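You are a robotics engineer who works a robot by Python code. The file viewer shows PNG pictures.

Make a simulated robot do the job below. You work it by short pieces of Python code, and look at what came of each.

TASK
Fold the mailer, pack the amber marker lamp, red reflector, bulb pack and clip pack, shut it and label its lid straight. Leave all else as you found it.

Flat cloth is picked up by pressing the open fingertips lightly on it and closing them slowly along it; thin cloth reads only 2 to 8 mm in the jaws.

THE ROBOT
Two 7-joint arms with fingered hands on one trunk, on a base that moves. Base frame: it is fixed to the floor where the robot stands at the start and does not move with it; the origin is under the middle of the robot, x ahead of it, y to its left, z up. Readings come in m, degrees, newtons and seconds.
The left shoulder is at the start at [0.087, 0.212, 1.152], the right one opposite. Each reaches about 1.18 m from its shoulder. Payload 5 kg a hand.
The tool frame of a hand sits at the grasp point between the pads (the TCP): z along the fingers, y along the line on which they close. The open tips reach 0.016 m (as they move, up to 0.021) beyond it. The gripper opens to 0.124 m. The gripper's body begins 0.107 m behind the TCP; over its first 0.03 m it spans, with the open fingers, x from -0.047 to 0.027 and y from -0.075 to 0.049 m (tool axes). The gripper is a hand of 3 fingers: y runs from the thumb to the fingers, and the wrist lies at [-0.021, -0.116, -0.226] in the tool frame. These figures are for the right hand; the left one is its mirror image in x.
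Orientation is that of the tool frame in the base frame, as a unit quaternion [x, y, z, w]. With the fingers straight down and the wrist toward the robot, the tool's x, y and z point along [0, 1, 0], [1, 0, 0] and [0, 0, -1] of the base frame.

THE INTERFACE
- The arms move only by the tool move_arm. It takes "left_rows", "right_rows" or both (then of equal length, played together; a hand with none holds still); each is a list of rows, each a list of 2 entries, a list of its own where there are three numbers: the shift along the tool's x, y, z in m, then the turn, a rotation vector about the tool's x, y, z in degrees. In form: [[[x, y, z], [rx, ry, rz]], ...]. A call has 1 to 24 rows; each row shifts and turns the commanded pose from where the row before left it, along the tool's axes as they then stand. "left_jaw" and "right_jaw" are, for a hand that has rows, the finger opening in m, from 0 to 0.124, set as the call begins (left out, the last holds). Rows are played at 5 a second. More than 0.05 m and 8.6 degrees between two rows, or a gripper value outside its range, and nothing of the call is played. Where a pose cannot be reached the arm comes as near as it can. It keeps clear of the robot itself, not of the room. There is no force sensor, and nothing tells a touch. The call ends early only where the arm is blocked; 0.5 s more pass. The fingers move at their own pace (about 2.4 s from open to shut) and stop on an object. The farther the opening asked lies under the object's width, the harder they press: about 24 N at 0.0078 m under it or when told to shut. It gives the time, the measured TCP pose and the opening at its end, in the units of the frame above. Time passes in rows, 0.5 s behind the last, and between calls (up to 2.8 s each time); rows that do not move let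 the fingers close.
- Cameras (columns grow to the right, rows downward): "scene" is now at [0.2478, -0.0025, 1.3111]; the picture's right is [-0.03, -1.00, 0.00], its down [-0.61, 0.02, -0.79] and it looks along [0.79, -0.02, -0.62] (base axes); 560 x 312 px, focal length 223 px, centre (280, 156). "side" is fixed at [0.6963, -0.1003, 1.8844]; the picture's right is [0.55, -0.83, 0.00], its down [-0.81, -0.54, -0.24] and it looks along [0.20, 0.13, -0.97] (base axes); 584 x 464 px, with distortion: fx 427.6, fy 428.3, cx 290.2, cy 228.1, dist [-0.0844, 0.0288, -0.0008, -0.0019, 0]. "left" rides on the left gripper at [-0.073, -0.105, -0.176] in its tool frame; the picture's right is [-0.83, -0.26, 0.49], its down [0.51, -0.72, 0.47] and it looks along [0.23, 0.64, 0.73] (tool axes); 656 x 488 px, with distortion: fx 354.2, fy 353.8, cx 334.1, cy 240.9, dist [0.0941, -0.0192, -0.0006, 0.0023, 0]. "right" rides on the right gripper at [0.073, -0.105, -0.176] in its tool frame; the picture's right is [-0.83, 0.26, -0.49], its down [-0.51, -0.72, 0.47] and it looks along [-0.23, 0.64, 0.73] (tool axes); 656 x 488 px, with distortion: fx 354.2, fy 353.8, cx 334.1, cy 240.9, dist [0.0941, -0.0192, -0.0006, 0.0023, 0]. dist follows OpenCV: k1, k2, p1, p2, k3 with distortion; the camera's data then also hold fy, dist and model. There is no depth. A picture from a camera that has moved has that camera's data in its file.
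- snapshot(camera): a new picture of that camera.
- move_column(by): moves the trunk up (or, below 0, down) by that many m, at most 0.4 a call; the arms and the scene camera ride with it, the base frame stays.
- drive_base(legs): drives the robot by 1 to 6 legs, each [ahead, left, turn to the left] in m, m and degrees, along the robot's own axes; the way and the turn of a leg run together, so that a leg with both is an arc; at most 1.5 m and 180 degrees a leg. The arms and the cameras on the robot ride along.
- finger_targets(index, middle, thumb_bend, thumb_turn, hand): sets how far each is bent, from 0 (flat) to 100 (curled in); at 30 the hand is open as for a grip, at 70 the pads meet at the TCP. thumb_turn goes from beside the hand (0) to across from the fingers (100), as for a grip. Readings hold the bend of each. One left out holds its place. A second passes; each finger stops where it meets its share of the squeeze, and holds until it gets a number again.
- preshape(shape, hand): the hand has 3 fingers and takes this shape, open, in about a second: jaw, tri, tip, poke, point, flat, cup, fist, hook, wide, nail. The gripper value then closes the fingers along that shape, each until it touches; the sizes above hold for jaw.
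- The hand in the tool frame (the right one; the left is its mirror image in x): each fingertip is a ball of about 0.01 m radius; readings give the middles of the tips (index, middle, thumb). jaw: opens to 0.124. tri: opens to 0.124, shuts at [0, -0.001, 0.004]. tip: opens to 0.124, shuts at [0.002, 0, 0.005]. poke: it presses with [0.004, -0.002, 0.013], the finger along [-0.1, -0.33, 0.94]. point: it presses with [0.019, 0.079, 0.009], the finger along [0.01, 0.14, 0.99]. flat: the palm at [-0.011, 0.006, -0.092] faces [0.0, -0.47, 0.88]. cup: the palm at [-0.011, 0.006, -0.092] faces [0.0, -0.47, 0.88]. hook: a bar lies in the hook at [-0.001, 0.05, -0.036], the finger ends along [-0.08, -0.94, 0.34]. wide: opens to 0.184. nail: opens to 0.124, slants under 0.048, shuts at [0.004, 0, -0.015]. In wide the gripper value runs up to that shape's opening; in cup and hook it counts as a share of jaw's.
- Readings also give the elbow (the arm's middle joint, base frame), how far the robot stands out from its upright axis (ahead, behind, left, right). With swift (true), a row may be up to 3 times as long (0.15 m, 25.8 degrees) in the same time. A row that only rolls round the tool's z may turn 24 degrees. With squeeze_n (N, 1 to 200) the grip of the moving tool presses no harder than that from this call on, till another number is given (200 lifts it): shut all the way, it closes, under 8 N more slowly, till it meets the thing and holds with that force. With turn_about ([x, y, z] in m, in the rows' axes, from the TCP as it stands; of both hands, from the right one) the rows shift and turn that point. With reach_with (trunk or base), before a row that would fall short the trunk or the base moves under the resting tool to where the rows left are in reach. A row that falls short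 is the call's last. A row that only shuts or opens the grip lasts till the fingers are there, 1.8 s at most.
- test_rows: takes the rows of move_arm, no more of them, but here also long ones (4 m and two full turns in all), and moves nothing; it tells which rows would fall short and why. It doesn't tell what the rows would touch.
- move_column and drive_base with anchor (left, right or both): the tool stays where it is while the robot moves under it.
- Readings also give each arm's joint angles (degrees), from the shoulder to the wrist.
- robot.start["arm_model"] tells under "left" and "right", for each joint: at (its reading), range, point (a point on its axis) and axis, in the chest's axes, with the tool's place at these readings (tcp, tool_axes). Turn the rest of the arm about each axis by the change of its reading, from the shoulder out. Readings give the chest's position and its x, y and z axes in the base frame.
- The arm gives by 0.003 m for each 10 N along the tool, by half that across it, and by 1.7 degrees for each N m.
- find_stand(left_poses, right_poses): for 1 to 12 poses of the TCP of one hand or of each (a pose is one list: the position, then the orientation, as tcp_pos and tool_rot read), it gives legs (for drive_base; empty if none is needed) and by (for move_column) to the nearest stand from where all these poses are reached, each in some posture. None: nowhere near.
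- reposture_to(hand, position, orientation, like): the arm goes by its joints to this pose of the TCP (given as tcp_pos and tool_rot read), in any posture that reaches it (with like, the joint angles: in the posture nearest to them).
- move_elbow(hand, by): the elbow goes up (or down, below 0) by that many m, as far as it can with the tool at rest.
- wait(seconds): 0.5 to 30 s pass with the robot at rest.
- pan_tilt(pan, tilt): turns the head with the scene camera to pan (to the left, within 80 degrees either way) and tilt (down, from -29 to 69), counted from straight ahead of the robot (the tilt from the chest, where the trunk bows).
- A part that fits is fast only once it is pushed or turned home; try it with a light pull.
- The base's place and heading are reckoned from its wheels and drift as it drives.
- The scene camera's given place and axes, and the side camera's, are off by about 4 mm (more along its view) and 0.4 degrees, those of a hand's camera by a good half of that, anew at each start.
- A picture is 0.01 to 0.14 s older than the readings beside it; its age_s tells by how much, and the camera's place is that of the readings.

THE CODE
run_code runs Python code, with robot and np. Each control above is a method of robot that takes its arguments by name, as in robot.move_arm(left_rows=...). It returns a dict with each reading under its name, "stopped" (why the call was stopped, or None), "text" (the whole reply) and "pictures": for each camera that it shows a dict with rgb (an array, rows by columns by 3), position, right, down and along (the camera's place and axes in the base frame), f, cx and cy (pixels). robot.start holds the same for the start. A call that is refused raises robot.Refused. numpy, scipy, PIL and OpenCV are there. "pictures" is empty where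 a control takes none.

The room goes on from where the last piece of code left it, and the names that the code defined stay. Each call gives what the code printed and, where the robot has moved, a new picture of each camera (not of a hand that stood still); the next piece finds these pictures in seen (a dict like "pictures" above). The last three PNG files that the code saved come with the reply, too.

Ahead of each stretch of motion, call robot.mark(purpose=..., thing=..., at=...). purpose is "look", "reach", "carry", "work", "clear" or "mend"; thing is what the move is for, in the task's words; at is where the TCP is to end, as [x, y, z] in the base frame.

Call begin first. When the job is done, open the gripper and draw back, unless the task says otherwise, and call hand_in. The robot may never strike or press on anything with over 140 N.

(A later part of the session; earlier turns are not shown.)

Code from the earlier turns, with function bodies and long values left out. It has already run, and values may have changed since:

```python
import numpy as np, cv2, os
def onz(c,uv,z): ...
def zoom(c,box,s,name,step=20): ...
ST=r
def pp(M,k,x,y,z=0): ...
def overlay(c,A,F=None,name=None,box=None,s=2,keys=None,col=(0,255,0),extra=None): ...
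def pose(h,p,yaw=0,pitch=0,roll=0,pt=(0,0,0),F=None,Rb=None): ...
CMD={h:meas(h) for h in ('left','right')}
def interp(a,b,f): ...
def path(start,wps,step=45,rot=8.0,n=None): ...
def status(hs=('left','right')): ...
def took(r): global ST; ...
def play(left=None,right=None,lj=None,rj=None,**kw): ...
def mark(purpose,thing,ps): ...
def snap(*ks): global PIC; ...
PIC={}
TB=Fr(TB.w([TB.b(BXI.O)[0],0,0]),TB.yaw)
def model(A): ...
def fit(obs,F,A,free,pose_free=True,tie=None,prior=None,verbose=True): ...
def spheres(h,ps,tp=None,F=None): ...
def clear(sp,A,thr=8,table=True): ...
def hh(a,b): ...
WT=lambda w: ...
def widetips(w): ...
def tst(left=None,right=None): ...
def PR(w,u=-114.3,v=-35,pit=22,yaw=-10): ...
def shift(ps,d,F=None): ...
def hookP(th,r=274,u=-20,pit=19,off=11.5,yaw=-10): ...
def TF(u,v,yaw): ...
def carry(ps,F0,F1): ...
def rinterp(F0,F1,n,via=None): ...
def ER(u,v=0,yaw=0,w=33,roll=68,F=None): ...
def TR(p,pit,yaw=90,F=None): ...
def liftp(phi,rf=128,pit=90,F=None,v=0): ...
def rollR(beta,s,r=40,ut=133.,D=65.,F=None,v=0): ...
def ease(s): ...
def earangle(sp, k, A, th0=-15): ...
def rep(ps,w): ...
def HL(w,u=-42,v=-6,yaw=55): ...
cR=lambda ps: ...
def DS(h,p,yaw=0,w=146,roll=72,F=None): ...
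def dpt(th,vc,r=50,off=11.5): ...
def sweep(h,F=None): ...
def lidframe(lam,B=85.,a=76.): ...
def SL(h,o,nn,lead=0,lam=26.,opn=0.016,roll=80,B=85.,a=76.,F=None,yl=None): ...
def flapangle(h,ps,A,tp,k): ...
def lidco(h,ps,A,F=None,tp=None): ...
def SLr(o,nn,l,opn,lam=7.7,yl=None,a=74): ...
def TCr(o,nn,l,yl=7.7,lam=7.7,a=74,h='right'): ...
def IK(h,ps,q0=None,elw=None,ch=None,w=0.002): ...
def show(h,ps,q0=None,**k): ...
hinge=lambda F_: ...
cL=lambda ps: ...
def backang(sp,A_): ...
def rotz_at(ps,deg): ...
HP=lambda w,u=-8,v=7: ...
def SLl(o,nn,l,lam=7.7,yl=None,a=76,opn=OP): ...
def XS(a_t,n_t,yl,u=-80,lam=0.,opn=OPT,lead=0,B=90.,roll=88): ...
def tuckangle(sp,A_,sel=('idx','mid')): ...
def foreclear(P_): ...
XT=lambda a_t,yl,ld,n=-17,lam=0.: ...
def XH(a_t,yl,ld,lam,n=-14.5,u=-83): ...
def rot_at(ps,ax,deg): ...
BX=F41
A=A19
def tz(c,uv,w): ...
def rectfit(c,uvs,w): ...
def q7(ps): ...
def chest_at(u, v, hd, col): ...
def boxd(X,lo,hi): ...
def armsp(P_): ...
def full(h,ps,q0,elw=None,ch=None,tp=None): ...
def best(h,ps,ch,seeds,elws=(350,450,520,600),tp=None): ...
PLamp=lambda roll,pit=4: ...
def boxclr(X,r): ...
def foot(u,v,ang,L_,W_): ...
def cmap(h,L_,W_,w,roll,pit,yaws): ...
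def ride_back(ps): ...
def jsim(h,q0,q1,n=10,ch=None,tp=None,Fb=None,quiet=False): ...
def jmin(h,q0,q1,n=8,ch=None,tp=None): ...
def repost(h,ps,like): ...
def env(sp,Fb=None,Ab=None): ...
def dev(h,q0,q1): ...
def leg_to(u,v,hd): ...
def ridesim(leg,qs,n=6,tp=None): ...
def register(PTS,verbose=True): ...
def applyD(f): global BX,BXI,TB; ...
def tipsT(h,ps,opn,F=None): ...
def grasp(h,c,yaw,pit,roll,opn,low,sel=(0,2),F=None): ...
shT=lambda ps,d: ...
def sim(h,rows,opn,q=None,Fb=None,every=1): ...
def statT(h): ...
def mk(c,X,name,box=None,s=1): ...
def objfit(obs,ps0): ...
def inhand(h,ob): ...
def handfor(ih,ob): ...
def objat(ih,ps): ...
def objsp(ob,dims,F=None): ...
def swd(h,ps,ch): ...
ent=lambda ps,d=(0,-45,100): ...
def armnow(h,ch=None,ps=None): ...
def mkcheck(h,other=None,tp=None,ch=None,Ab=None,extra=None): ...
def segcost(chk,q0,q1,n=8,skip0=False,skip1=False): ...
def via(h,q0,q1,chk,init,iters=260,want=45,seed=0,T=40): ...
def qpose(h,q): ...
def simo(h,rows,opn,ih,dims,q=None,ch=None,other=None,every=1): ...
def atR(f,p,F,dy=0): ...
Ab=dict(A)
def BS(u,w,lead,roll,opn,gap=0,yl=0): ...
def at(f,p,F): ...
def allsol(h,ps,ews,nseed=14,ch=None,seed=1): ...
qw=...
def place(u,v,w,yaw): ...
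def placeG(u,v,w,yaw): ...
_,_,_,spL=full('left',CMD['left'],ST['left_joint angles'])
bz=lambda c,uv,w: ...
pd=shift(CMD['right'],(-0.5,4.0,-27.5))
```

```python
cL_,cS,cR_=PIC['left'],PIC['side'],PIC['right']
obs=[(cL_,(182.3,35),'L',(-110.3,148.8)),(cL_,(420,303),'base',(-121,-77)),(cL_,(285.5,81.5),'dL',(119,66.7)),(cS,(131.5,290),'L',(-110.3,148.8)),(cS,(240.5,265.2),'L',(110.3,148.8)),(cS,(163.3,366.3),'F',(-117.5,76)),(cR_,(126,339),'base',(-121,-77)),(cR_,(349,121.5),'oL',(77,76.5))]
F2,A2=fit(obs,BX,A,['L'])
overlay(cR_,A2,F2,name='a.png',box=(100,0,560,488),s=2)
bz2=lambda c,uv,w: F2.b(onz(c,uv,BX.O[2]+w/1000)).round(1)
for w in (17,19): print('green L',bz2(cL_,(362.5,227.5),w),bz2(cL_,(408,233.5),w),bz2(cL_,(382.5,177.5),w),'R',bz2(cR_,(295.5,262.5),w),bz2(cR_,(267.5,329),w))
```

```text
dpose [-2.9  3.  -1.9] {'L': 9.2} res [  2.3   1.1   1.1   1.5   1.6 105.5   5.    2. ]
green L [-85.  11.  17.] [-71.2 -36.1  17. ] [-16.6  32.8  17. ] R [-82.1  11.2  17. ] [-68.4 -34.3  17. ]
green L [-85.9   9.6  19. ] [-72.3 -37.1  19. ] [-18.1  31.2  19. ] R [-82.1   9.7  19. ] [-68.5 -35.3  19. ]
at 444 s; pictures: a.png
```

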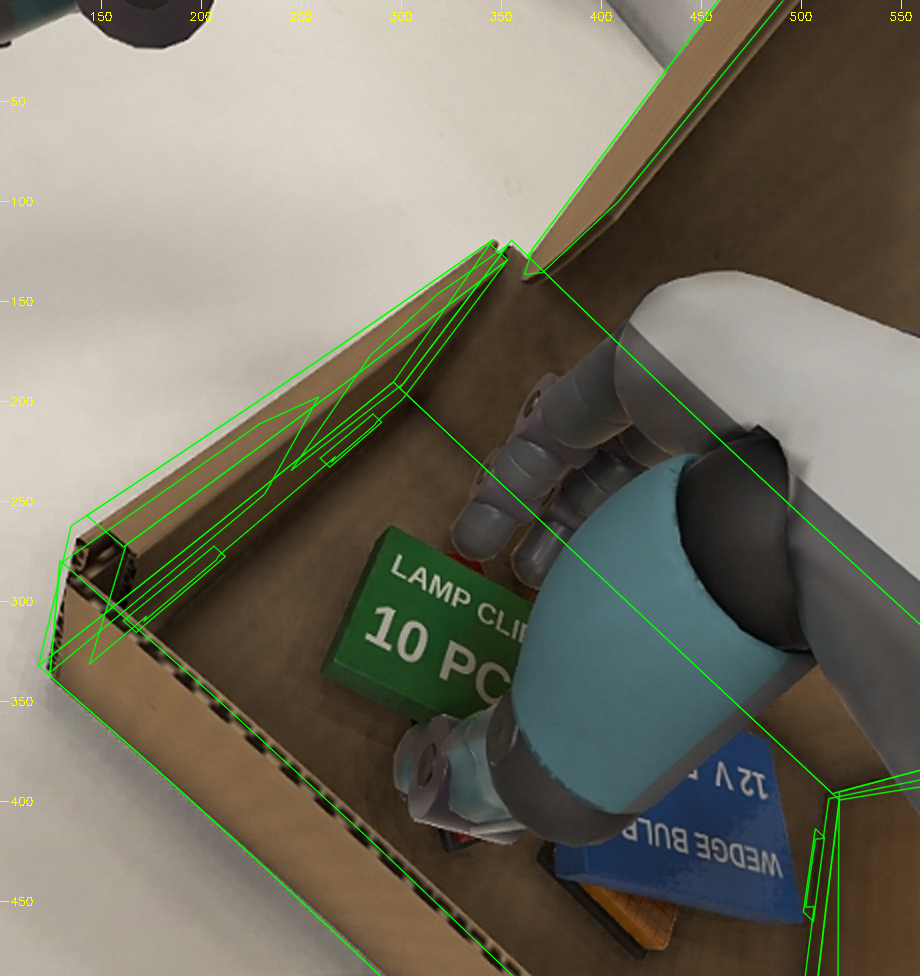

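```python
obs[5]=(cS,(163.3,366.3),'F',(117.5,76))
F2,A2=fit(obs,BX,A,['L','F'])
BXprev=BX; BX=F2; A=A2; MP=[model(A)[k] for k in ('F','B','L','T','dL','dR','oL','oR','iL','iR')]
print(TB.b(BX.O),BX.yaw-TB.yaw); status(['right'])
print(Ab)
print([ (j['range']) for j in robot.start['arm_model']['right']['joints']] if 'joints' in robot.start['arm_model']['right'] else robot.start['arm_model']['right'].keys())
```

```text
dpose [-2.2  5.6 -1.1] {'L': 9.9, 'F': 85.2} res [2.5 2.1 0.9 1.2 1.6 0.9 3.4 2.3]
[ 70.2361 149.8139   0.    ] 13.35406861882882
right tcp [-45.4  -2.7  24. ] err [ 0.  -0.4 -1. ] [-0.1  0.  -0. ] w 0.0563 wide [53.0, 52.0, 51.0, 100.0] elb [ 331. -413.  248.] q [ 70.  -9. -89.  85.  31. -62.  40.]
   tips [[-62.6, 30.2, 19.3], [-40.8, 38.1, 19.9], [-35.1, -40.4, 19.2]]
{'F': np.float64(86.27069296129623), 'B': 85, 'eFL': 90, 'eFR': 90, 'L': 10, 'eBR': 90, 'eBL': 90, 'oL': 90, 'sL': 88, 'iL': 92, 'z': 0, 'tilt': 0, 'roll': 0, 'oR': 90, 'sR': 88, 'iR': 92, 'dR': np.float64(103.64931371370493), 'dL': np.float64(104.61331427834128), 'T': np.float64(51.60364452873845)}
dict_keys(['at', 'range', 'point', 'axis', 'slides', 'tcp', 'tool_axes'])
at 444 s; pictures: none, as the robot has not moved
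```

```python
print(robot.start['arm_model']['right']['range'])
Ab=dict(A); Ab['B']=84.5
BSP,tpB=BS(-86,47,33,60,0.092)
qB,e,P_,spB=full('left',BSP,qw,None,None,tpB); print('BSP',BX.b(BSP[0]).round(0),qB.round(0),e,env(spB),P_[3].round(0))
def AA(phi,tau,B=84.5):
    a=dict(A); a['B']=B; a['L']=phi+90-B; a['T']=tau; return a
def CL(phi,tau,r,pit,u=-62,opn=0.041,gap=0,B=84.5,yaw=0):
    a=AA(phi,tau,B); T=model(a)['T'][0]; sg=np.sign(T[0,0]); P=(T@np.array([sg*u,r,-(11.3+gap),1]))[:3]
    return pose('right',P,yaw,pit,pt=widetips(opn)[2]),a
seq=[(5,52,40,8,22),(5,52,40,8,0),(13,70,40,8,0),(22,90,40,8,0),(32,103,40,8,0),(45,104,40,17,0),(55,104,40,25,0),(63,104,40,33,0),(69,103,40,39,0)]
q=ST['right_joint angles']
for phi,tau,r,pit,gap in seq:
    ps,a=CL(phi,tau,r,pit,gap=gap); tp=widetips(0.041)
    q,e,P_,sp=full('right',ps,q,None,None,tp); s=spheres('right',ps,tp)
    print((phi,tau,pit),BX.b(ps[0]).round(0),q.round(0).astype(int).tolist(),round(e),'el',P_[3].round(0),'lidco',lidco('right',ps,a,tp=tp)[0],clear(s,a,6),hh(sp,spB),'tip',pp(model(a),'T',0,70.5).round(0))
```

```text
[[-66.0, 170.0], [-23.0, 147.0], [-147.0, 147.0], [2.0, 144.0], [-164.0, 164.0], [-115.0, 115.0], [-172.0, 172.0]]
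BSP [-118.   52.   53.] [ 54.  91. -92.  91.  27.  42. 107.] 0.009820684837447516 {'card': (354, 'idx3'), 'wall': (440, 'mid1'), 'disp': (665, 'idx3'), 'box': (0, 'idx3'), 'table': (53, 'mid1'), 'pillar': (831, 'upper')} [-385. -122.  496.]
(5, 52, 8) [-62.  86. 281.] [84, -20, -75, 82, 30, -80, 52] 0 el [ 425. -110.  366.] lidco [-70.5, 201.4, -50.5] [] (170, 'idx3', 'palm') tip [  0.  12. 262.]
(5, 52, 8) [-62.  74. 262.] [82, -19, -77, 85, 29, -80, 53] 0 el [ 432. -115.  353.] lidco [-70.5, 184.1, -36.9] [(0, 'T', 'th3'), (2, 'T', 'th2')] (155, 'idx3', 'palm') tip [  0.  12. 262.]
(13, 70, 8) [-62.  43. 244.] [80, -16, -79, 90, 27, -82, 55] 0 el [ 449. -124.  335.] lidco [-70.5, 166.2, -27.4] [(0, 'T', 'th3')] (146, 'idx3', 'palm') tip [  0. -19. 229.]
(22, 90, 8) [-62.  17. 216.] [78, -14, -81, 94, 25, -82, 57] 0 el [ 463. -135.  315.] lidco [-70.5, 143.8, -19.3] [(0, 'T', 'th3')] (134, 'idx3', 'idx1') tip [  0. -37. 187.]
(32, 103, 8) [-62.  -1. 189.] [76, -12, -83, 96, 23, -82, 59] 0 el [ 472. -145.  298.] lidco [-70.5, 124.4, -14.1] [(0, 'T', 'th3'), (3, 'L', 'idx3'), (3, 'L', 'mid3')] (124, 'idx3', 'idx1') tip [  0. -44. 151.]
(45, 104, 17) [-62. -23. 164.] [72, -8, -88, 103, 11, -79, 65] 0 el [ 497. -168.  266.] lidco [-70.5, 119.9, -12.1] [(0, 'T', 'th3'), (1, 'L', 'idx3'), (1, 'L', 'mid3')] (120, 'idx3', 'th3') tip [  0. -57. 120.]
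(55, 104, 25) [-62. -36. 143.] [69, -5, -93, 106, -2, -75, 70] 0 el [ 513. -190.  241.] lidco [-70.5, 118.0, -11.0] [(0, 'L', 'idx3'), (0, 'L', 'mid3'), (0, 'T', 'th3')] (107, 'idx3', 'th3') tip [  0. -63.  95.]
(63, 104, 33) [-62. -44. 126.] [67, -3, -97, 107, -14, -72, 75] 0 el [ 523. -211.  219.] lidco [-70.5, 118.0, -11.0] [(0, 'L', 'idx3'), (0, 'L', 'mid3'), (0, 'T', 'th3')] (98, 'idx3', 'th3') tip [  0. -64.  74.]
(69, 103, 39) [-62. -49. 113.] [64, -2, -99, 106, -24, -70, 80] 0 el [ 529. -227.  203.] lidco [-70.5, 118.8, -11.0] [(0, 'L', 'idx3'), (0, 'L', 'mid3'), (0, 'T', 'th3')] (92, 'idx3', 'th3') tip [  0. -64.  59.]
at 444 s; pictures: none, as the robot has not moved
```

```python
print(tipsT('left',BSP,0.092,BX).round(1))
UC=-76
c0=CMD['right']
ex=[shift(c0,(0.8,-3,8)),shift(c0,(3,-8,40)),shift(c0,(8,-28,72)),pose('right',(-35,-66,128),12,4)]
rowsX=[ex[0]]+path(ex[0],ex[1:],step=32)
q=simo('right',rowsX,0.056,None,None,other=spL)
Lw_=shift(BSP,(-65,15,15)); qw2,e,P_,spW=full('left',Lw_,qw,None,None,tpB); print(qw2.round(0),e,env(spW))
_,_,_,spX=full('right',rowsX[-1],q)
HOV,_=CL(5,52,40,8,u=UC,gap=20)
up=[pose('right',(-55,-75,225),6,6),pose('right',(-70,-40,298),2,8),pose('right',(-76,45,305),0,8),HOV]
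rowsU=path(rowsX[-1],up,step=45)
q2=simo('right',rowsU,0.056,None,None,q=q,other=spB)
```

```text
[[ -80.9   94.    57.6]
 [ -91.1  100.6   36.4]
 [-146.8    2.6   51. ]]
[ 28. 134.  33.] [70, -8, -89, 86, 31, -63, 41] 0 el [ 490. -177.  250.] box (11, 'th2') card 307 pil 405  other 87
[ 31. 130.  62.] [72, -8, -87, 89, 33, -66, 41] 0 el [ 498. -172.  261.] box (9, 'th2') card 310 pil 401  other 88
[ 38. 117.  87.] [73, -7, -86, 93, 33, -69, 42] 0 el [ 510. -171.  268.] box (12, 'th3') card 313 pil 391  other 90
[ 45.  99. 109.] [73, -5, -86, 98, 32, -72, 45] 0 el [ 524. -175.  268.] box (18, 'th3') card 319 pil 380  other 89
[ 51.  78. 128.] [72, -3, -85, 104, 28, -75, 49] 0 el [ 536. -181.  264.] box (35, 'idx1') card 328 pil 369  other 88
[ 53.  94. -92.  86.  26.  50. 109.] 0.009355930825037936 {'card': (422, 'idx3'), 'wall': (441, 'mid1'), 'disp': (727, 'idx3'), 'box': (27, 'idx3'), 'table': (68, 'mid1'), 'pillar': (831, 'upper')}
[ 44.  71. 172.] [74, -5, -83, 107, 28, -81, 52] 0 el [ 526. -169.  277.] box (36, 'mid1') card 351 pil 380  other 133
[ 36.  65. 216.] [76, -7, -81, 109, 28, -86, 55] 0 el [ 513. -156.  293.] box (25, 'mid1') card 375 pil 393  other 165
[ 24.  77. 256.] [78, -10, -79, 107, 29, -90, 57] 0 el [ 493. -141.  313.] box (19, 'mid2') card 392 pil 408  other 150
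[ 12.  94. 296.] [80, -13, -76, 105, 29, -92, 57] 0 el [ 472. -127.  336.] box (28, 'mid3') card 395 pil 423  other 144
[ -1. 136. 302.] [82, -16, -75, 97, 29, -89, 56] 0 el [ 452. -119.  349.] box (35, 'idx3') card 398 pil 435  other 172
[-15. 178. 304.] [83, -19, -74, 89, 30, -86, 54] 0 el [ 429. -112.  363.] box (21, 'th3') card 394 pil 447  other 187
[-23. 215. 279.] [84, -21, -76, 82, 30, -80, 53] 0 el [ 415. -109.  368.] box (12, 'th3') card 384 pil 453  other 162
at 444 s; pictures: none, as the robot has not moved
```

```python
mark('clear','clip pack',rowsX[-1])
play(right=rowsX)
status(); snap(); overlay(PIC['left'],A,name='a.png',box=(170,0,600,330),s=2.5); overlay(PIC['right'],A,name='b.png',s=1.6)
```

```text
left tcp [-197.9  -79.9  116.4] err [-1.6 -0.5  0.4] [ 0.3  0.1 -0.2] w 0.0481 nail [64.0, 93.0, 45.0, 100.0] elb [-617. -349.  590.] q [  83.  120. -107.  134.   52.  -18.   44.]
   tips [[-177.7, -52.2, 131.8], [-221.4, -70.5, 169.3], [-218.4, -109.1, 131.8]]
right tcp [-33.8 -66.2 127.2] err [ 1.2 -0.2 -0.8] [-0.2  0.   0.1] w 0.0567 wide [52.0, 52.0, 52.0, 100.0] elb [ 377. -429.  265.] q [ 73.  -3. -86. 104.  29. -75.  49.]
   tips [[-50.2, -31.3, 124.5], [-27.0, -25.6, 125.2], [-25.8, -104.1, 120.3]]
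at 445 s; pictures: scene, right, side, a.png, b.png
```

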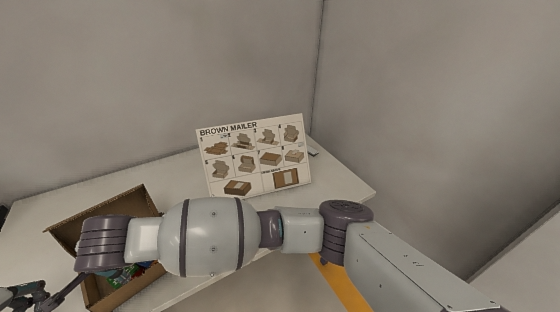

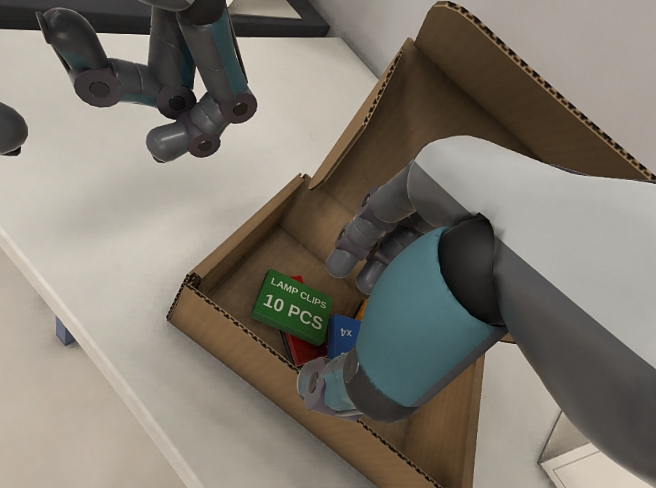

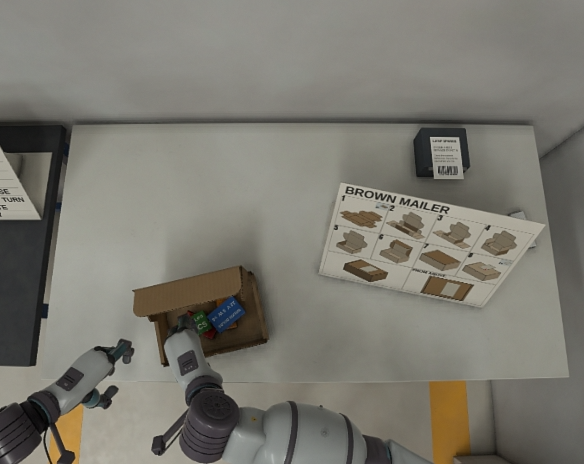

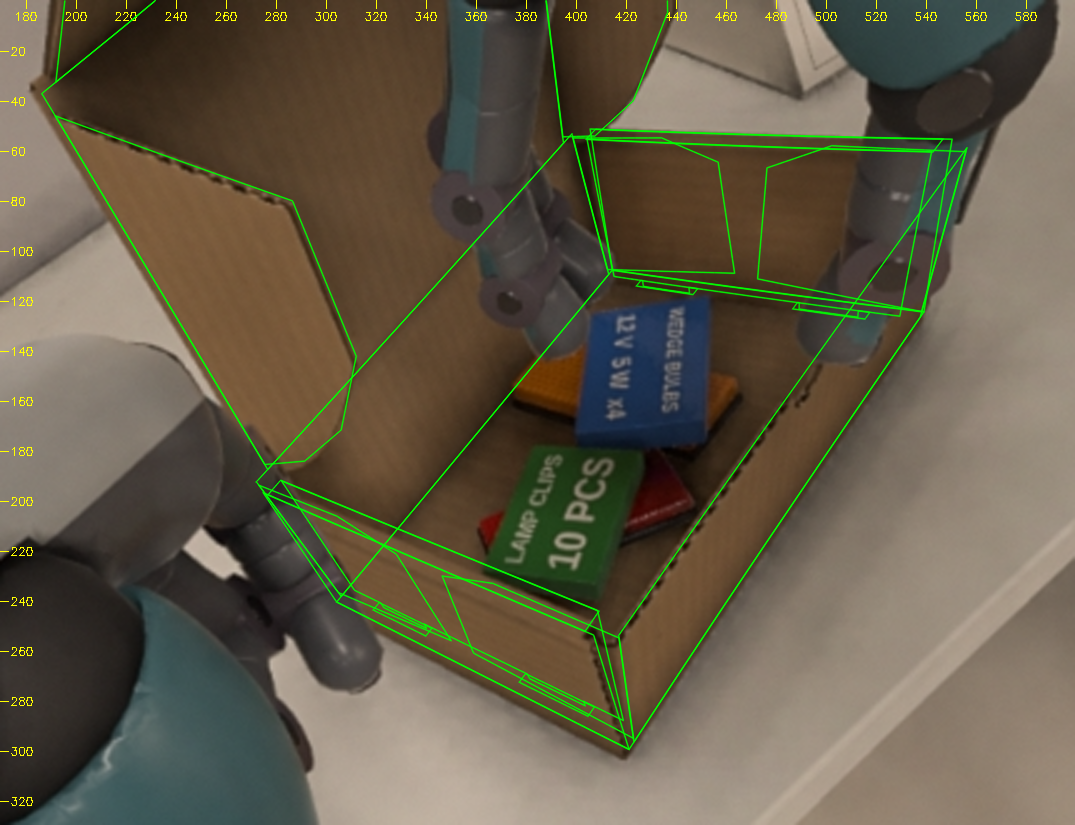

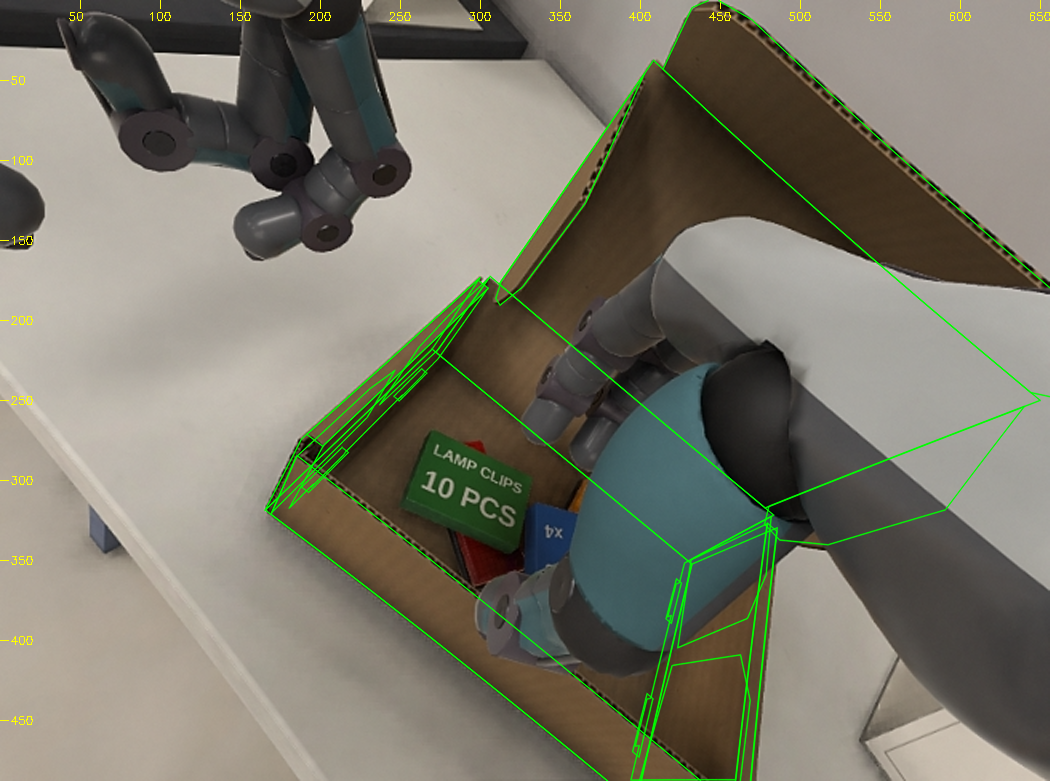

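```python
print(ST['left_joint angles'],qw2.round(0))
jsim('left',ST['left_joint angles'],qw2,n=8,tp=widetips(0.124))
print(BX.b(Lw_[0]).round(0), TB.b(Lw_[0]).round(0))
for f in np.linspace(0,1,6):
    ps=interp(CMD['left'],Lw_,f); s=spheres('left',ps,widetips(0.124),F=TB); print(env(s)['box'],hh(s,spX))
```

```text
[82.6, 119.6, -107.2, 133.5, 51.5, -18.1, 44.5] [ 53.  94. -92.  86.  26.  50. 109.]
0.0 tcp [-104.   27.  116.] wr [-210.  -57.  331.] el [-446. -330.  588.] box (38, 'idx3') card 437 tab 152
0.1 tcp [-111.   70.  111.] wr [-231.  -27.  313.] el [-442. -300.  591.] box (38, 'idx3') card 432 tab 149
0.2 tcp [-115.  106.  106.] wr [-252.    2.  294.] el [-438. -271.  589.] box (31, 'idx3') card 429 tab 143
0.4 tcp [-117.  136.  102.] wr [-272.   30.  274.] el [-432. -243.  584.] box (24, 'idx3') card 426 tab 134
0.5 tcp [-118.  158.   97.] wr [-291.   56.  253.] el [-425. -217.  576.] box (30, 'idx3') card 424 tab 126
0.6 tcp [-118.  172.   91.] wr [-308.   79.  232.] el [-418. -192.  564.] box (38, 'idx3') card 421 tab 117
0.8 tcp [-118.  179.   84.] wr [-325.  100.  209.] el [-410. -170.  550.] box (42, 'idx3') card 419 tab 106
0.9 tcp [-120.  179.   76.] wr [-342.  118.  186.] el [-402. -151.  533.] box (40, 'idx3') card 418 tab 88
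1.0 tcp [-125.  173.   67.] wr [-358.  133.  161.] el [-393. -134.  513.] box (34, 'idx3') card 418 tab 69
[-183.   67.   68.] [-124.  172.   68.]
(37, 'idx3') (76, 'idx2', 'idx2')
(30, 'idx3') (83, 'idx3', 'idx2')
(22, 'idx3') (96, 'idx3', 'idx2')
(15, 'idx3') (116, 'idx3', 'idx2')
(14, 'idx3') (139, 'idx3', 'idx2')
(33, 'idx3') (165, 'idx3', 'idx2')
at 445 s; pictures: none, as the robot has not moved
```

```python
mark('reach','mailer (steady its back wall)',BSP)
repost('left',Lw_,qw2)
took(robot.preshape(shape='jaw',hand='left'))
status(); snap(); overlay(PIC['left'],A,name='a.png',s=1.6)
```

```text
left tcp [-183.7   66.4   68.3] err [-0.2 -0.3  0.6] [ 0.3 -0.1 -0.1] w 0.1117 jaw [30.0, 36.0, 34.0, 97.0] elb [-517. -170.  514.] q [ 54.  93. -93.  86.  26.  50. 109.]
   tips [[-138.0, 121.4, 75.1], [-152.1, 121.8, 51.9], [-220.2, 5.5, 67.6]]
right tcp [-33.8 -66.1 127.5] err [ 1.2 -0.1 -0.5] [-0.2  0.   0.1] w 0.0567 wide [52.0, 52.0, 52.0, 100.0] elb [ 376. -429.  270.] q [ 73.  -3. -86. 104.  29. -75.  49.]
   tips [[-50.2, -31.3, 124.8], [-27.0, -25.5, 125.5], [-25.7, -104.0, 120.6]]
at 449 s; pictures: scene, left, side, a.png
```

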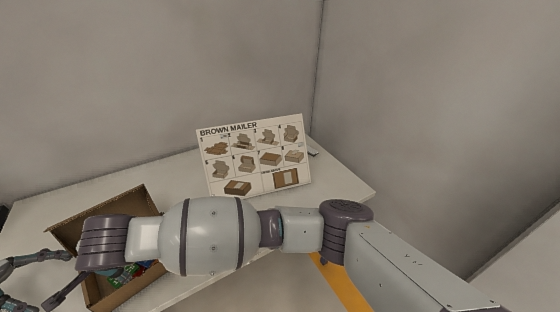

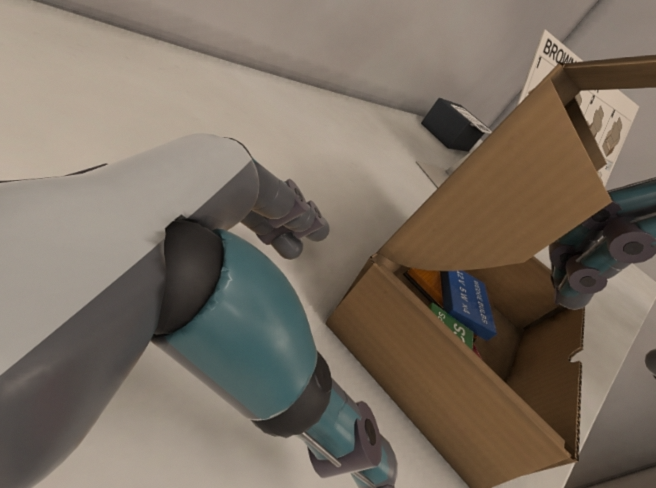

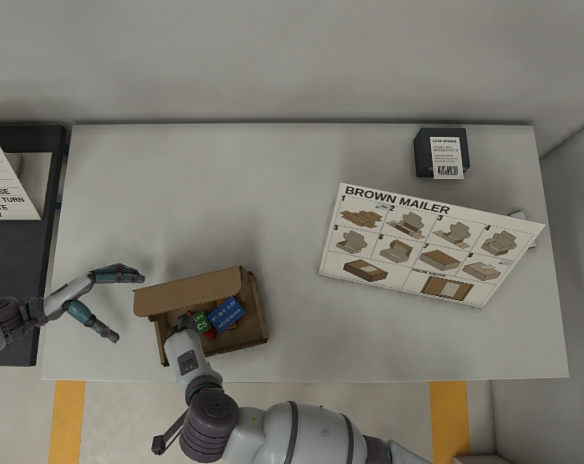

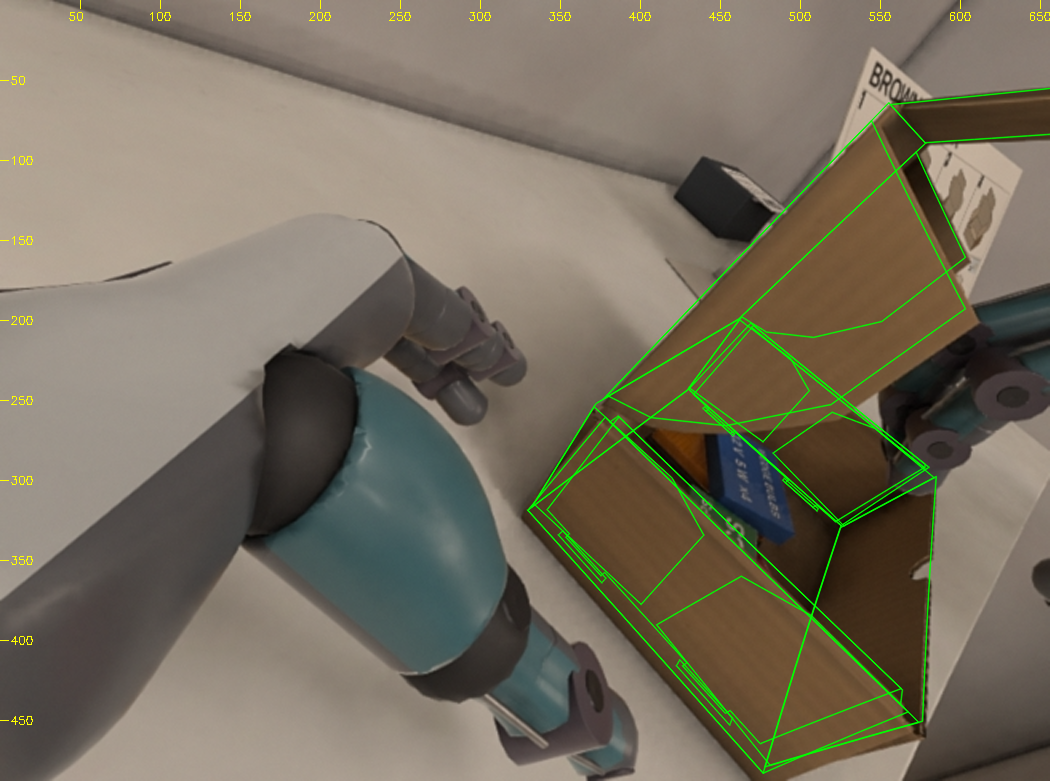

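```python
snap('right'); zoom(PIC['left'],(310,40,656,488),2.6,'a.png',20); zoom(PIC['right'],(150,0,480,340),3,'b.png',20)
```

```text
at 451 s; pictures: a.png, b.png
```

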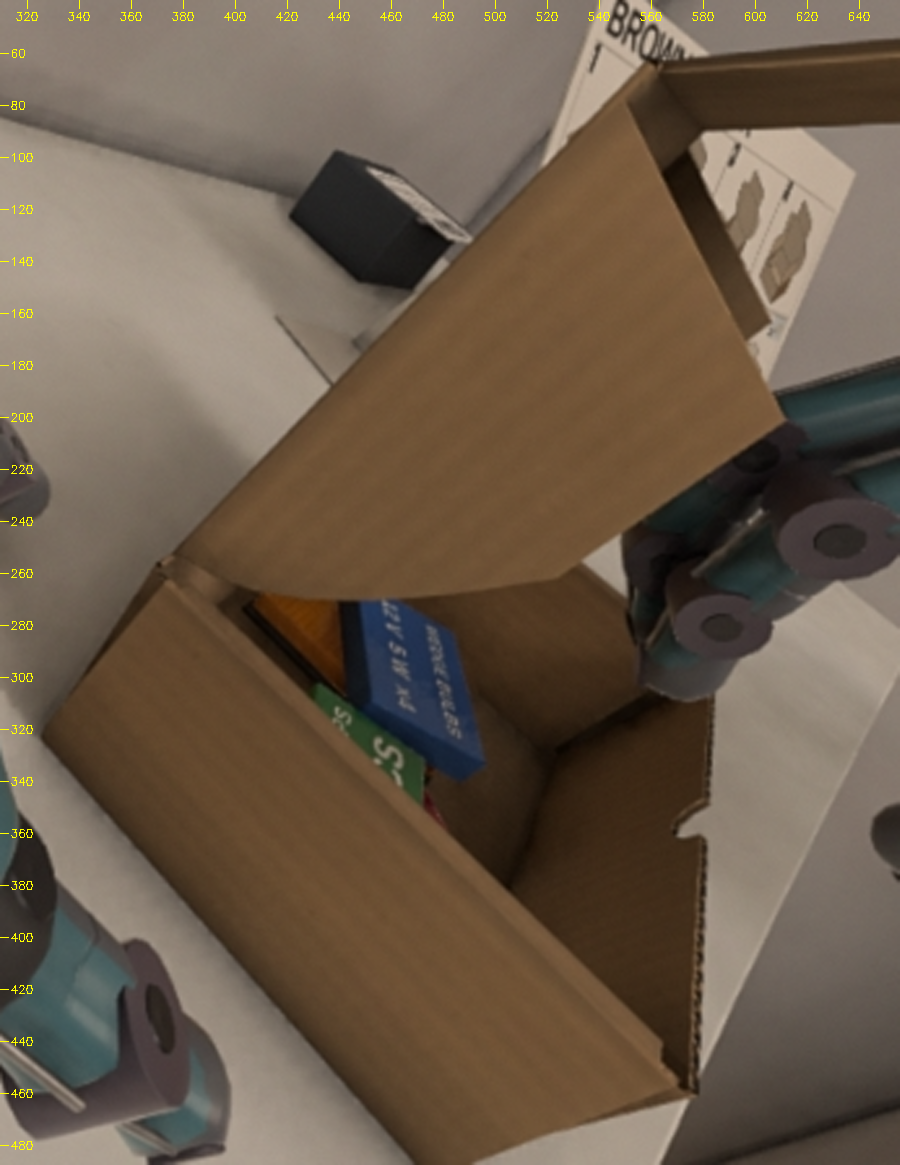

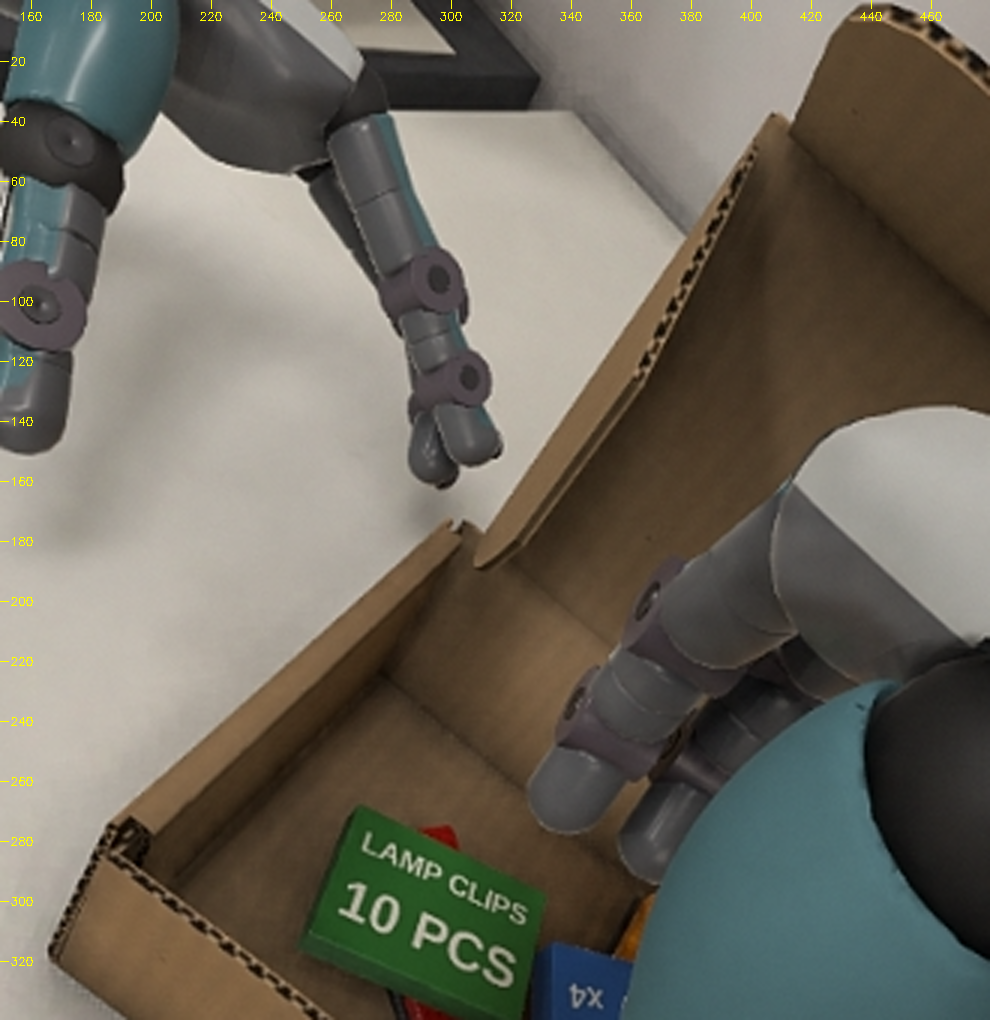

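```python
cL_,cR_=PIC['left'],PIC['right']
obsL=[(cL_,(560,63.5),'L',(-110.3,148.8)),(cL_,(579,89),'L',(110.3,148.8)),(cL_,(611,201),'dL',(119,66.7)),(cL_,(525,261.5),'dL',(66,66.7)),(cL_,(325,323),'base',(-121,77)),(cL_,(577,460),'F',(117.5,76)),(cL_,(373,254),'B',(-117.5,76.5)),(cL_,(606,163),'dR',(-119,66.7))]
FL,AL=fit(obsL,BX,A,['L','z','dL','F','B'])
obsR=[(cR_,(408,37),'L',(-110.3,148.8)),(cR_,(363,126),'dL',(119,66.7)),(cR_,(166,318),'base',(-121,-77)),(cR_,(184,286),'F',(117.5,76)),(cR_,(305,173),'B',(-117.5,76.5)),(cR_,(411,45),'T',(-105,0))]
FR,AR=fit(obsR,BX,A,['L','z','dL'])
```

```text
dpose [-6.4 -0.6  0.2] {'L': 7.4, 'z': 0.2, 'dL': 100.3, 'F': 85.1, 'B': 86.2} res [0.4 0.6 0.7 1.1 0.5 0.4 1.8 0.6]
dpose [1.5 0.7 0.1] {'L': 9.6, 'z': -0.1, 'dL': 103.5} res [1.  0.  0.7 0.6 0.2 0.9]
at 451 s; pictures: none, as the robot has not moved
```

```python
Ab=dict(A); Ab['B']=85.5
BSP,tpB=BS(-86,47,33,60,0.092); BSP=shift(BSP,(-3,0,0))
print(clear(spheres('left',BSP,tpB,F=FL),AL,12))
BX=FR; A=dict(AR); A['z']=0; A['B']=85; A['L']=8.6; MP=[model(A)[k] for k in ('F','B','L','T','dL','dR','oL','oR','iL','iR')]
HOV,_=CL(4,52,40,8,u=UC,gap=18,B=85)
up=[pose('right',(-55,-85,225),6,6),pose('right',(-70,-52,298),2,8),pose('right',(-76,45,310),0,8),pose('right',(-76,80,298),0,8),HOV]
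rowsU=path(CMD['right'],up,step=42)
rowsB=path(CMD['left'],[shift(BSP,(-8,10,2)),shift(BSP,(0,5,0)),shift(BSP,(0,1.0,0))],n=len(rowsU))
for p in rowsB: print(clear(spheres('left',p,tpB,F=FL),AL,12)[:2],end=' ')
print(); q2=simo('right',rowsU,0.045,None,None,other=spB)
print(tst(rowsB,rowsU))
```

```text
[(2, 'B', 'idx3'), (10, 'B', 'mid3'), (11, 'L', 'idx3'), (11, 'oL', 'th3')]
[] [] [] [] [] [] [] [(9, 'B', 'idx3')] [(3, 'B', 'idx3'), (11, 'B', 'mid3')] 
[ 46.  69. 164.] [74, -4, -84, 107, 28, -80, 52] 0 el [ 531. -171.  278.] box (41, 'idx2') card 348 pil 376  other 131
[ 41.  61. 201.] [75, -6, -83, 109, 28, -85, 55] 0 el [ 523. -162.  290.] box (36, 'mid1') card 369 pil 384  other 158
[ 34.  60. 236.] [77, -8, -81, 110, 29, -89, 57] 0 el [ 510. -151.  304.] box (38, 'mid2') card 387 pil 396  other 150
[ 24.  73. 270.] [79, -10, -78, 108, 29, -91, 58] 0 el [ 493. -138.  322.] box (33, 'mid2') card 393 pil 409  other 142
[ 14.  89. 299.] [81, -13, -76, 106, 30, -92, 58] 0 el [ 476. -126.  340.] box (35, 'mid3') card 396 pil 421  other 141
[  3. 125. 303.] [82, -15, -76, 99, 30, -90, 57] 0 el [ 459. -119.  351.] box (29, 'idx3') card 398 pil 431  other 164
[ -8. 161. 308.] [83, -18, -75, 93, 30, -87, 55] 0 el [ 441. -113.  363.] box (30, 'th3') card 397 pil 442  other 188
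[-17. 196. 303.] [84, -20, -74, 86, 30, -84, 53] 0 el [ 423. -109.  371.] box (24, 'th3') card 391 pil 449  other 185
[-23. 217. 278.] [83, -21, -76, 82, 30, -80, 52] 0 el [ 414. -110.  366.] box (15, 'th3') card 382 pil 453  other 161
every row is in reach
at 453 s; pictures: scene, side
```

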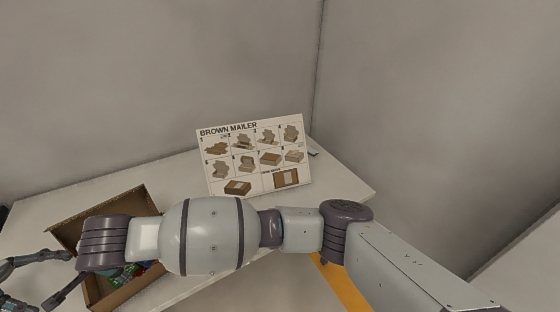

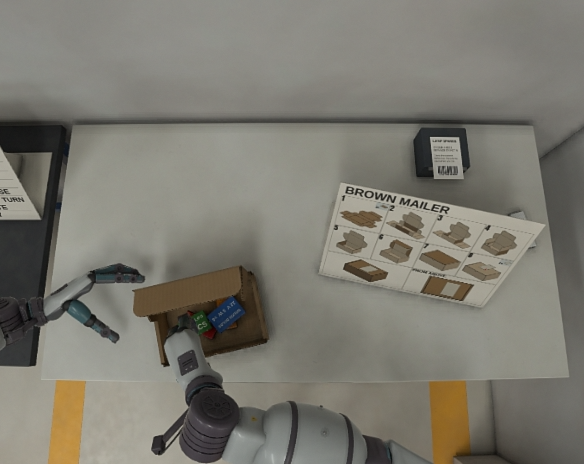

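```python
rowsB=path(CMD['left'],[shift(BSP,(-8,10,2)),shift(BSP,(0,5,0)),shift(BSP,(0,-0.5,0))],n=len(rowsU))
mark('reach','mailer lid (tuck flap)',HOV)
play(left=rowsB,right=rowsU,lj=0.092,rj=0.041)
status(); snap(); overlay(PIC['left'],AL,FL,name='a.png',s=1.6,keys=['L','T','F','B','dL','oL']); overlay(PIC['right'],A,name='b.png',s=1.6,keys=['L','T','F','B','dL','oL'])
```

```text
left tcp [-122.3   48.9   51.8] err [ 0.6 -0.7 -0.9] [ 0.3 -0.1 -0.1] w 0.0907 jaw [40.0, 40.0, 41.0, 99.0] elb [-507. -159.  494.] q [ 55.  91. -92.  91.  28.  42. 106.]
   tips [[-84.1, 90.3, 57.3], [-94.8, 97.7, 36.1], [-151.9, -0.5, 49.8]]
right tcp [-75.2  86.4 276.8] err [ 0.8 -0.3 -1.3] [0.1 0.1 0.1] w 0.0388 wide [57.0, 57.0, 58.0, 100.0] elb [ 305. -318.  478.] q [100. -19. -90.  82.  44. -70.  66.]
   tips [[-84.5, 116.3, 276.9], [-60.4, 116.8, 275.9], [-75.5, 56.4, 268.8]]
at 456 s; pictures: scene, right, left, side, a.png, b.png
```

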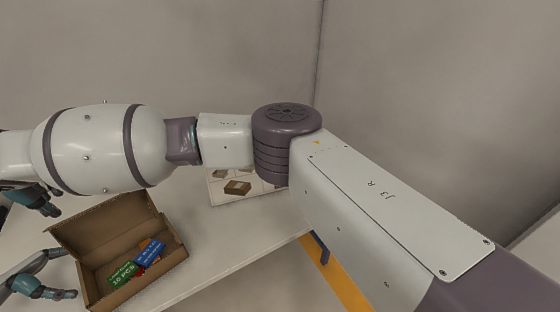

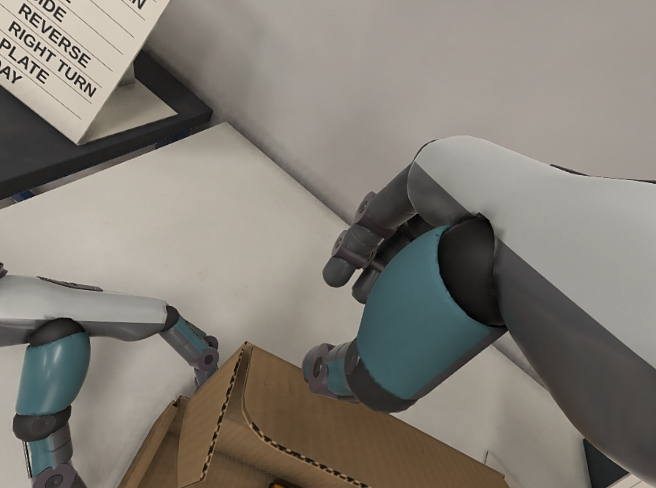

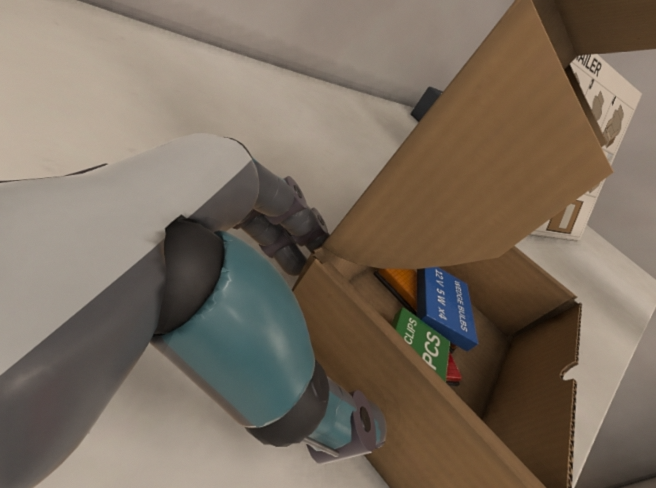

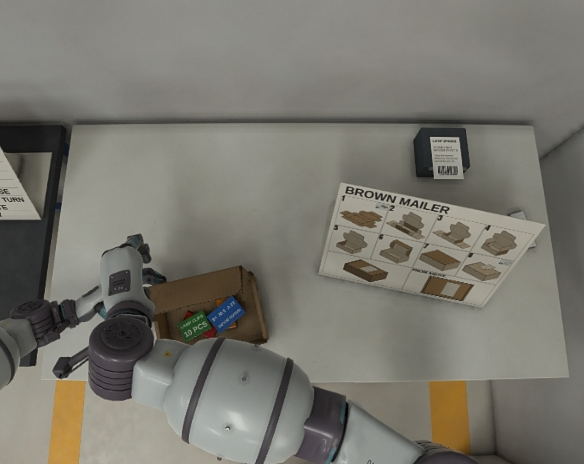

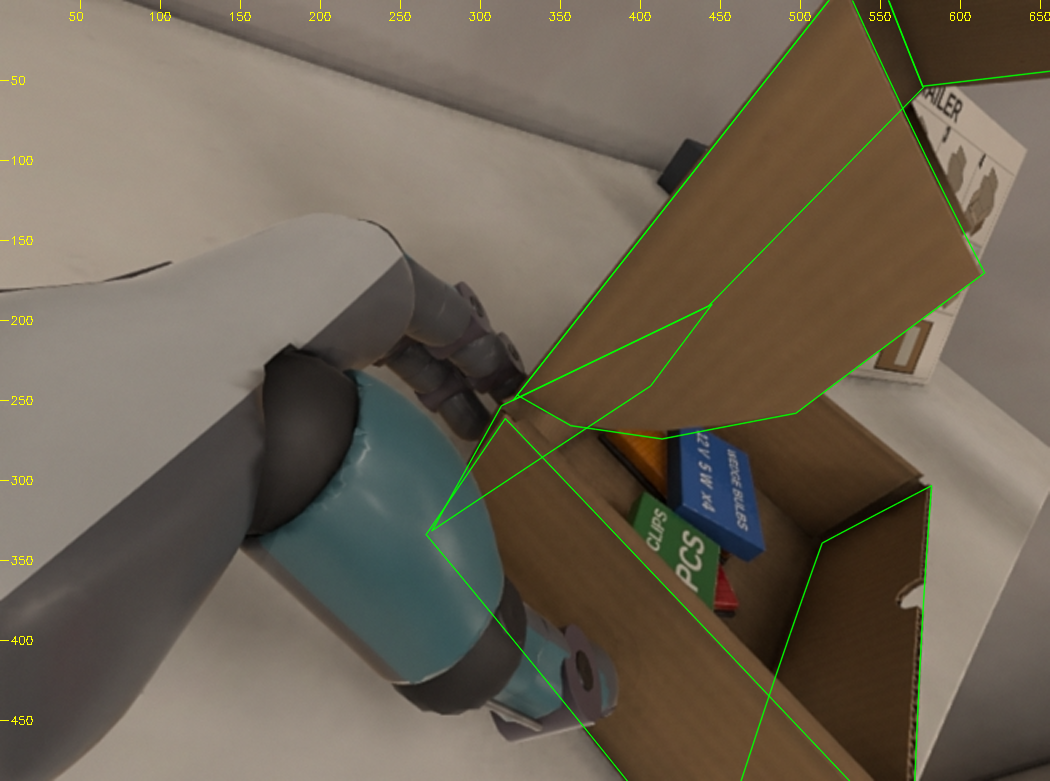

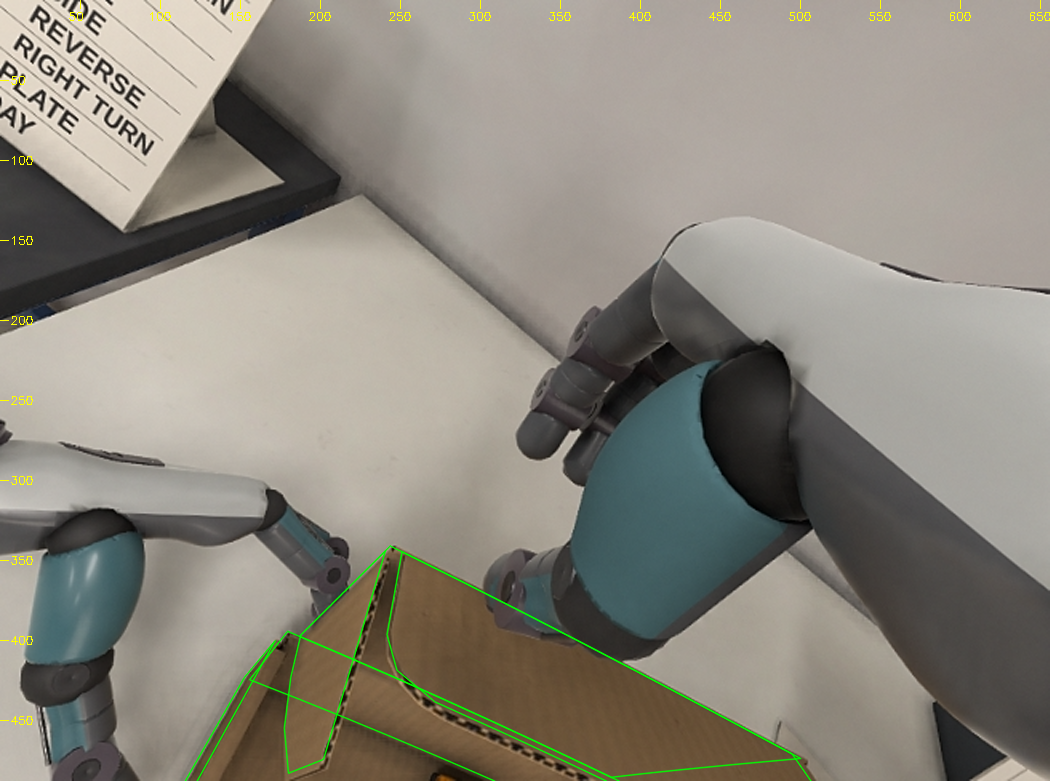

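```python
mark('work','mailer lid',CL(69,103,40,39,u=UC,B=85)[0])
st=[(4,52,8,6),(4,52,8,0),(8,61,8,0),(13,70,8,0),(18,80,8,0),(22,90,8,0)]
rows=[CL(a,b,40,p,u=UC,gap=g,B=85)[0] for a,b,p,g in st]
play(right=rows)
status(); snap(); a=AA(22,90,85); aL=dict(AL); aL.update(L=22+90-AL['B'],T=90)
overlay(PIC['left'],aL,FL,name='a.png',s=1.6,keys=['L','T','F','B','dL','oL']); overlay(PIC['right'],a,name='b.png',s=1.6,keys=['L','T','F','B','dL','oL'])
```

```text
left tcp [-122.4   48.5   52.1] err [ 0.4 -1.1 -0.6] [ 0.3 -0.1 -0.1] w 0.0907 jaw [40.0, 40.0, 41.0, 99.0] elb [-507. -159.  497.] q [ 55.  91. -92.  91.  28.  42. 106.]
   tips [[-84.2, 89.9, 57.6], [-95.0, 97.3, 36.4], [-152.1, -0.9, 50.1]]
right tcp [-76.1  14.7 217.8] err [-0.1 -2.1  1.4] [-0.   0.1 -0.1] w 0.0417 wide [57.0, 57.0, 56.0, 100.0] elb [ 338. -337.  419.] q [ 93. -14. -92.  94.  36. -74.  72.]
   tips [[-85.3, 44.6, 217.9], [-61.2, 45.0, 216.9], [-76.7, -18.5, 209.9]]
at 457 s; pictures: scene, right, side, a.png, b.png
```

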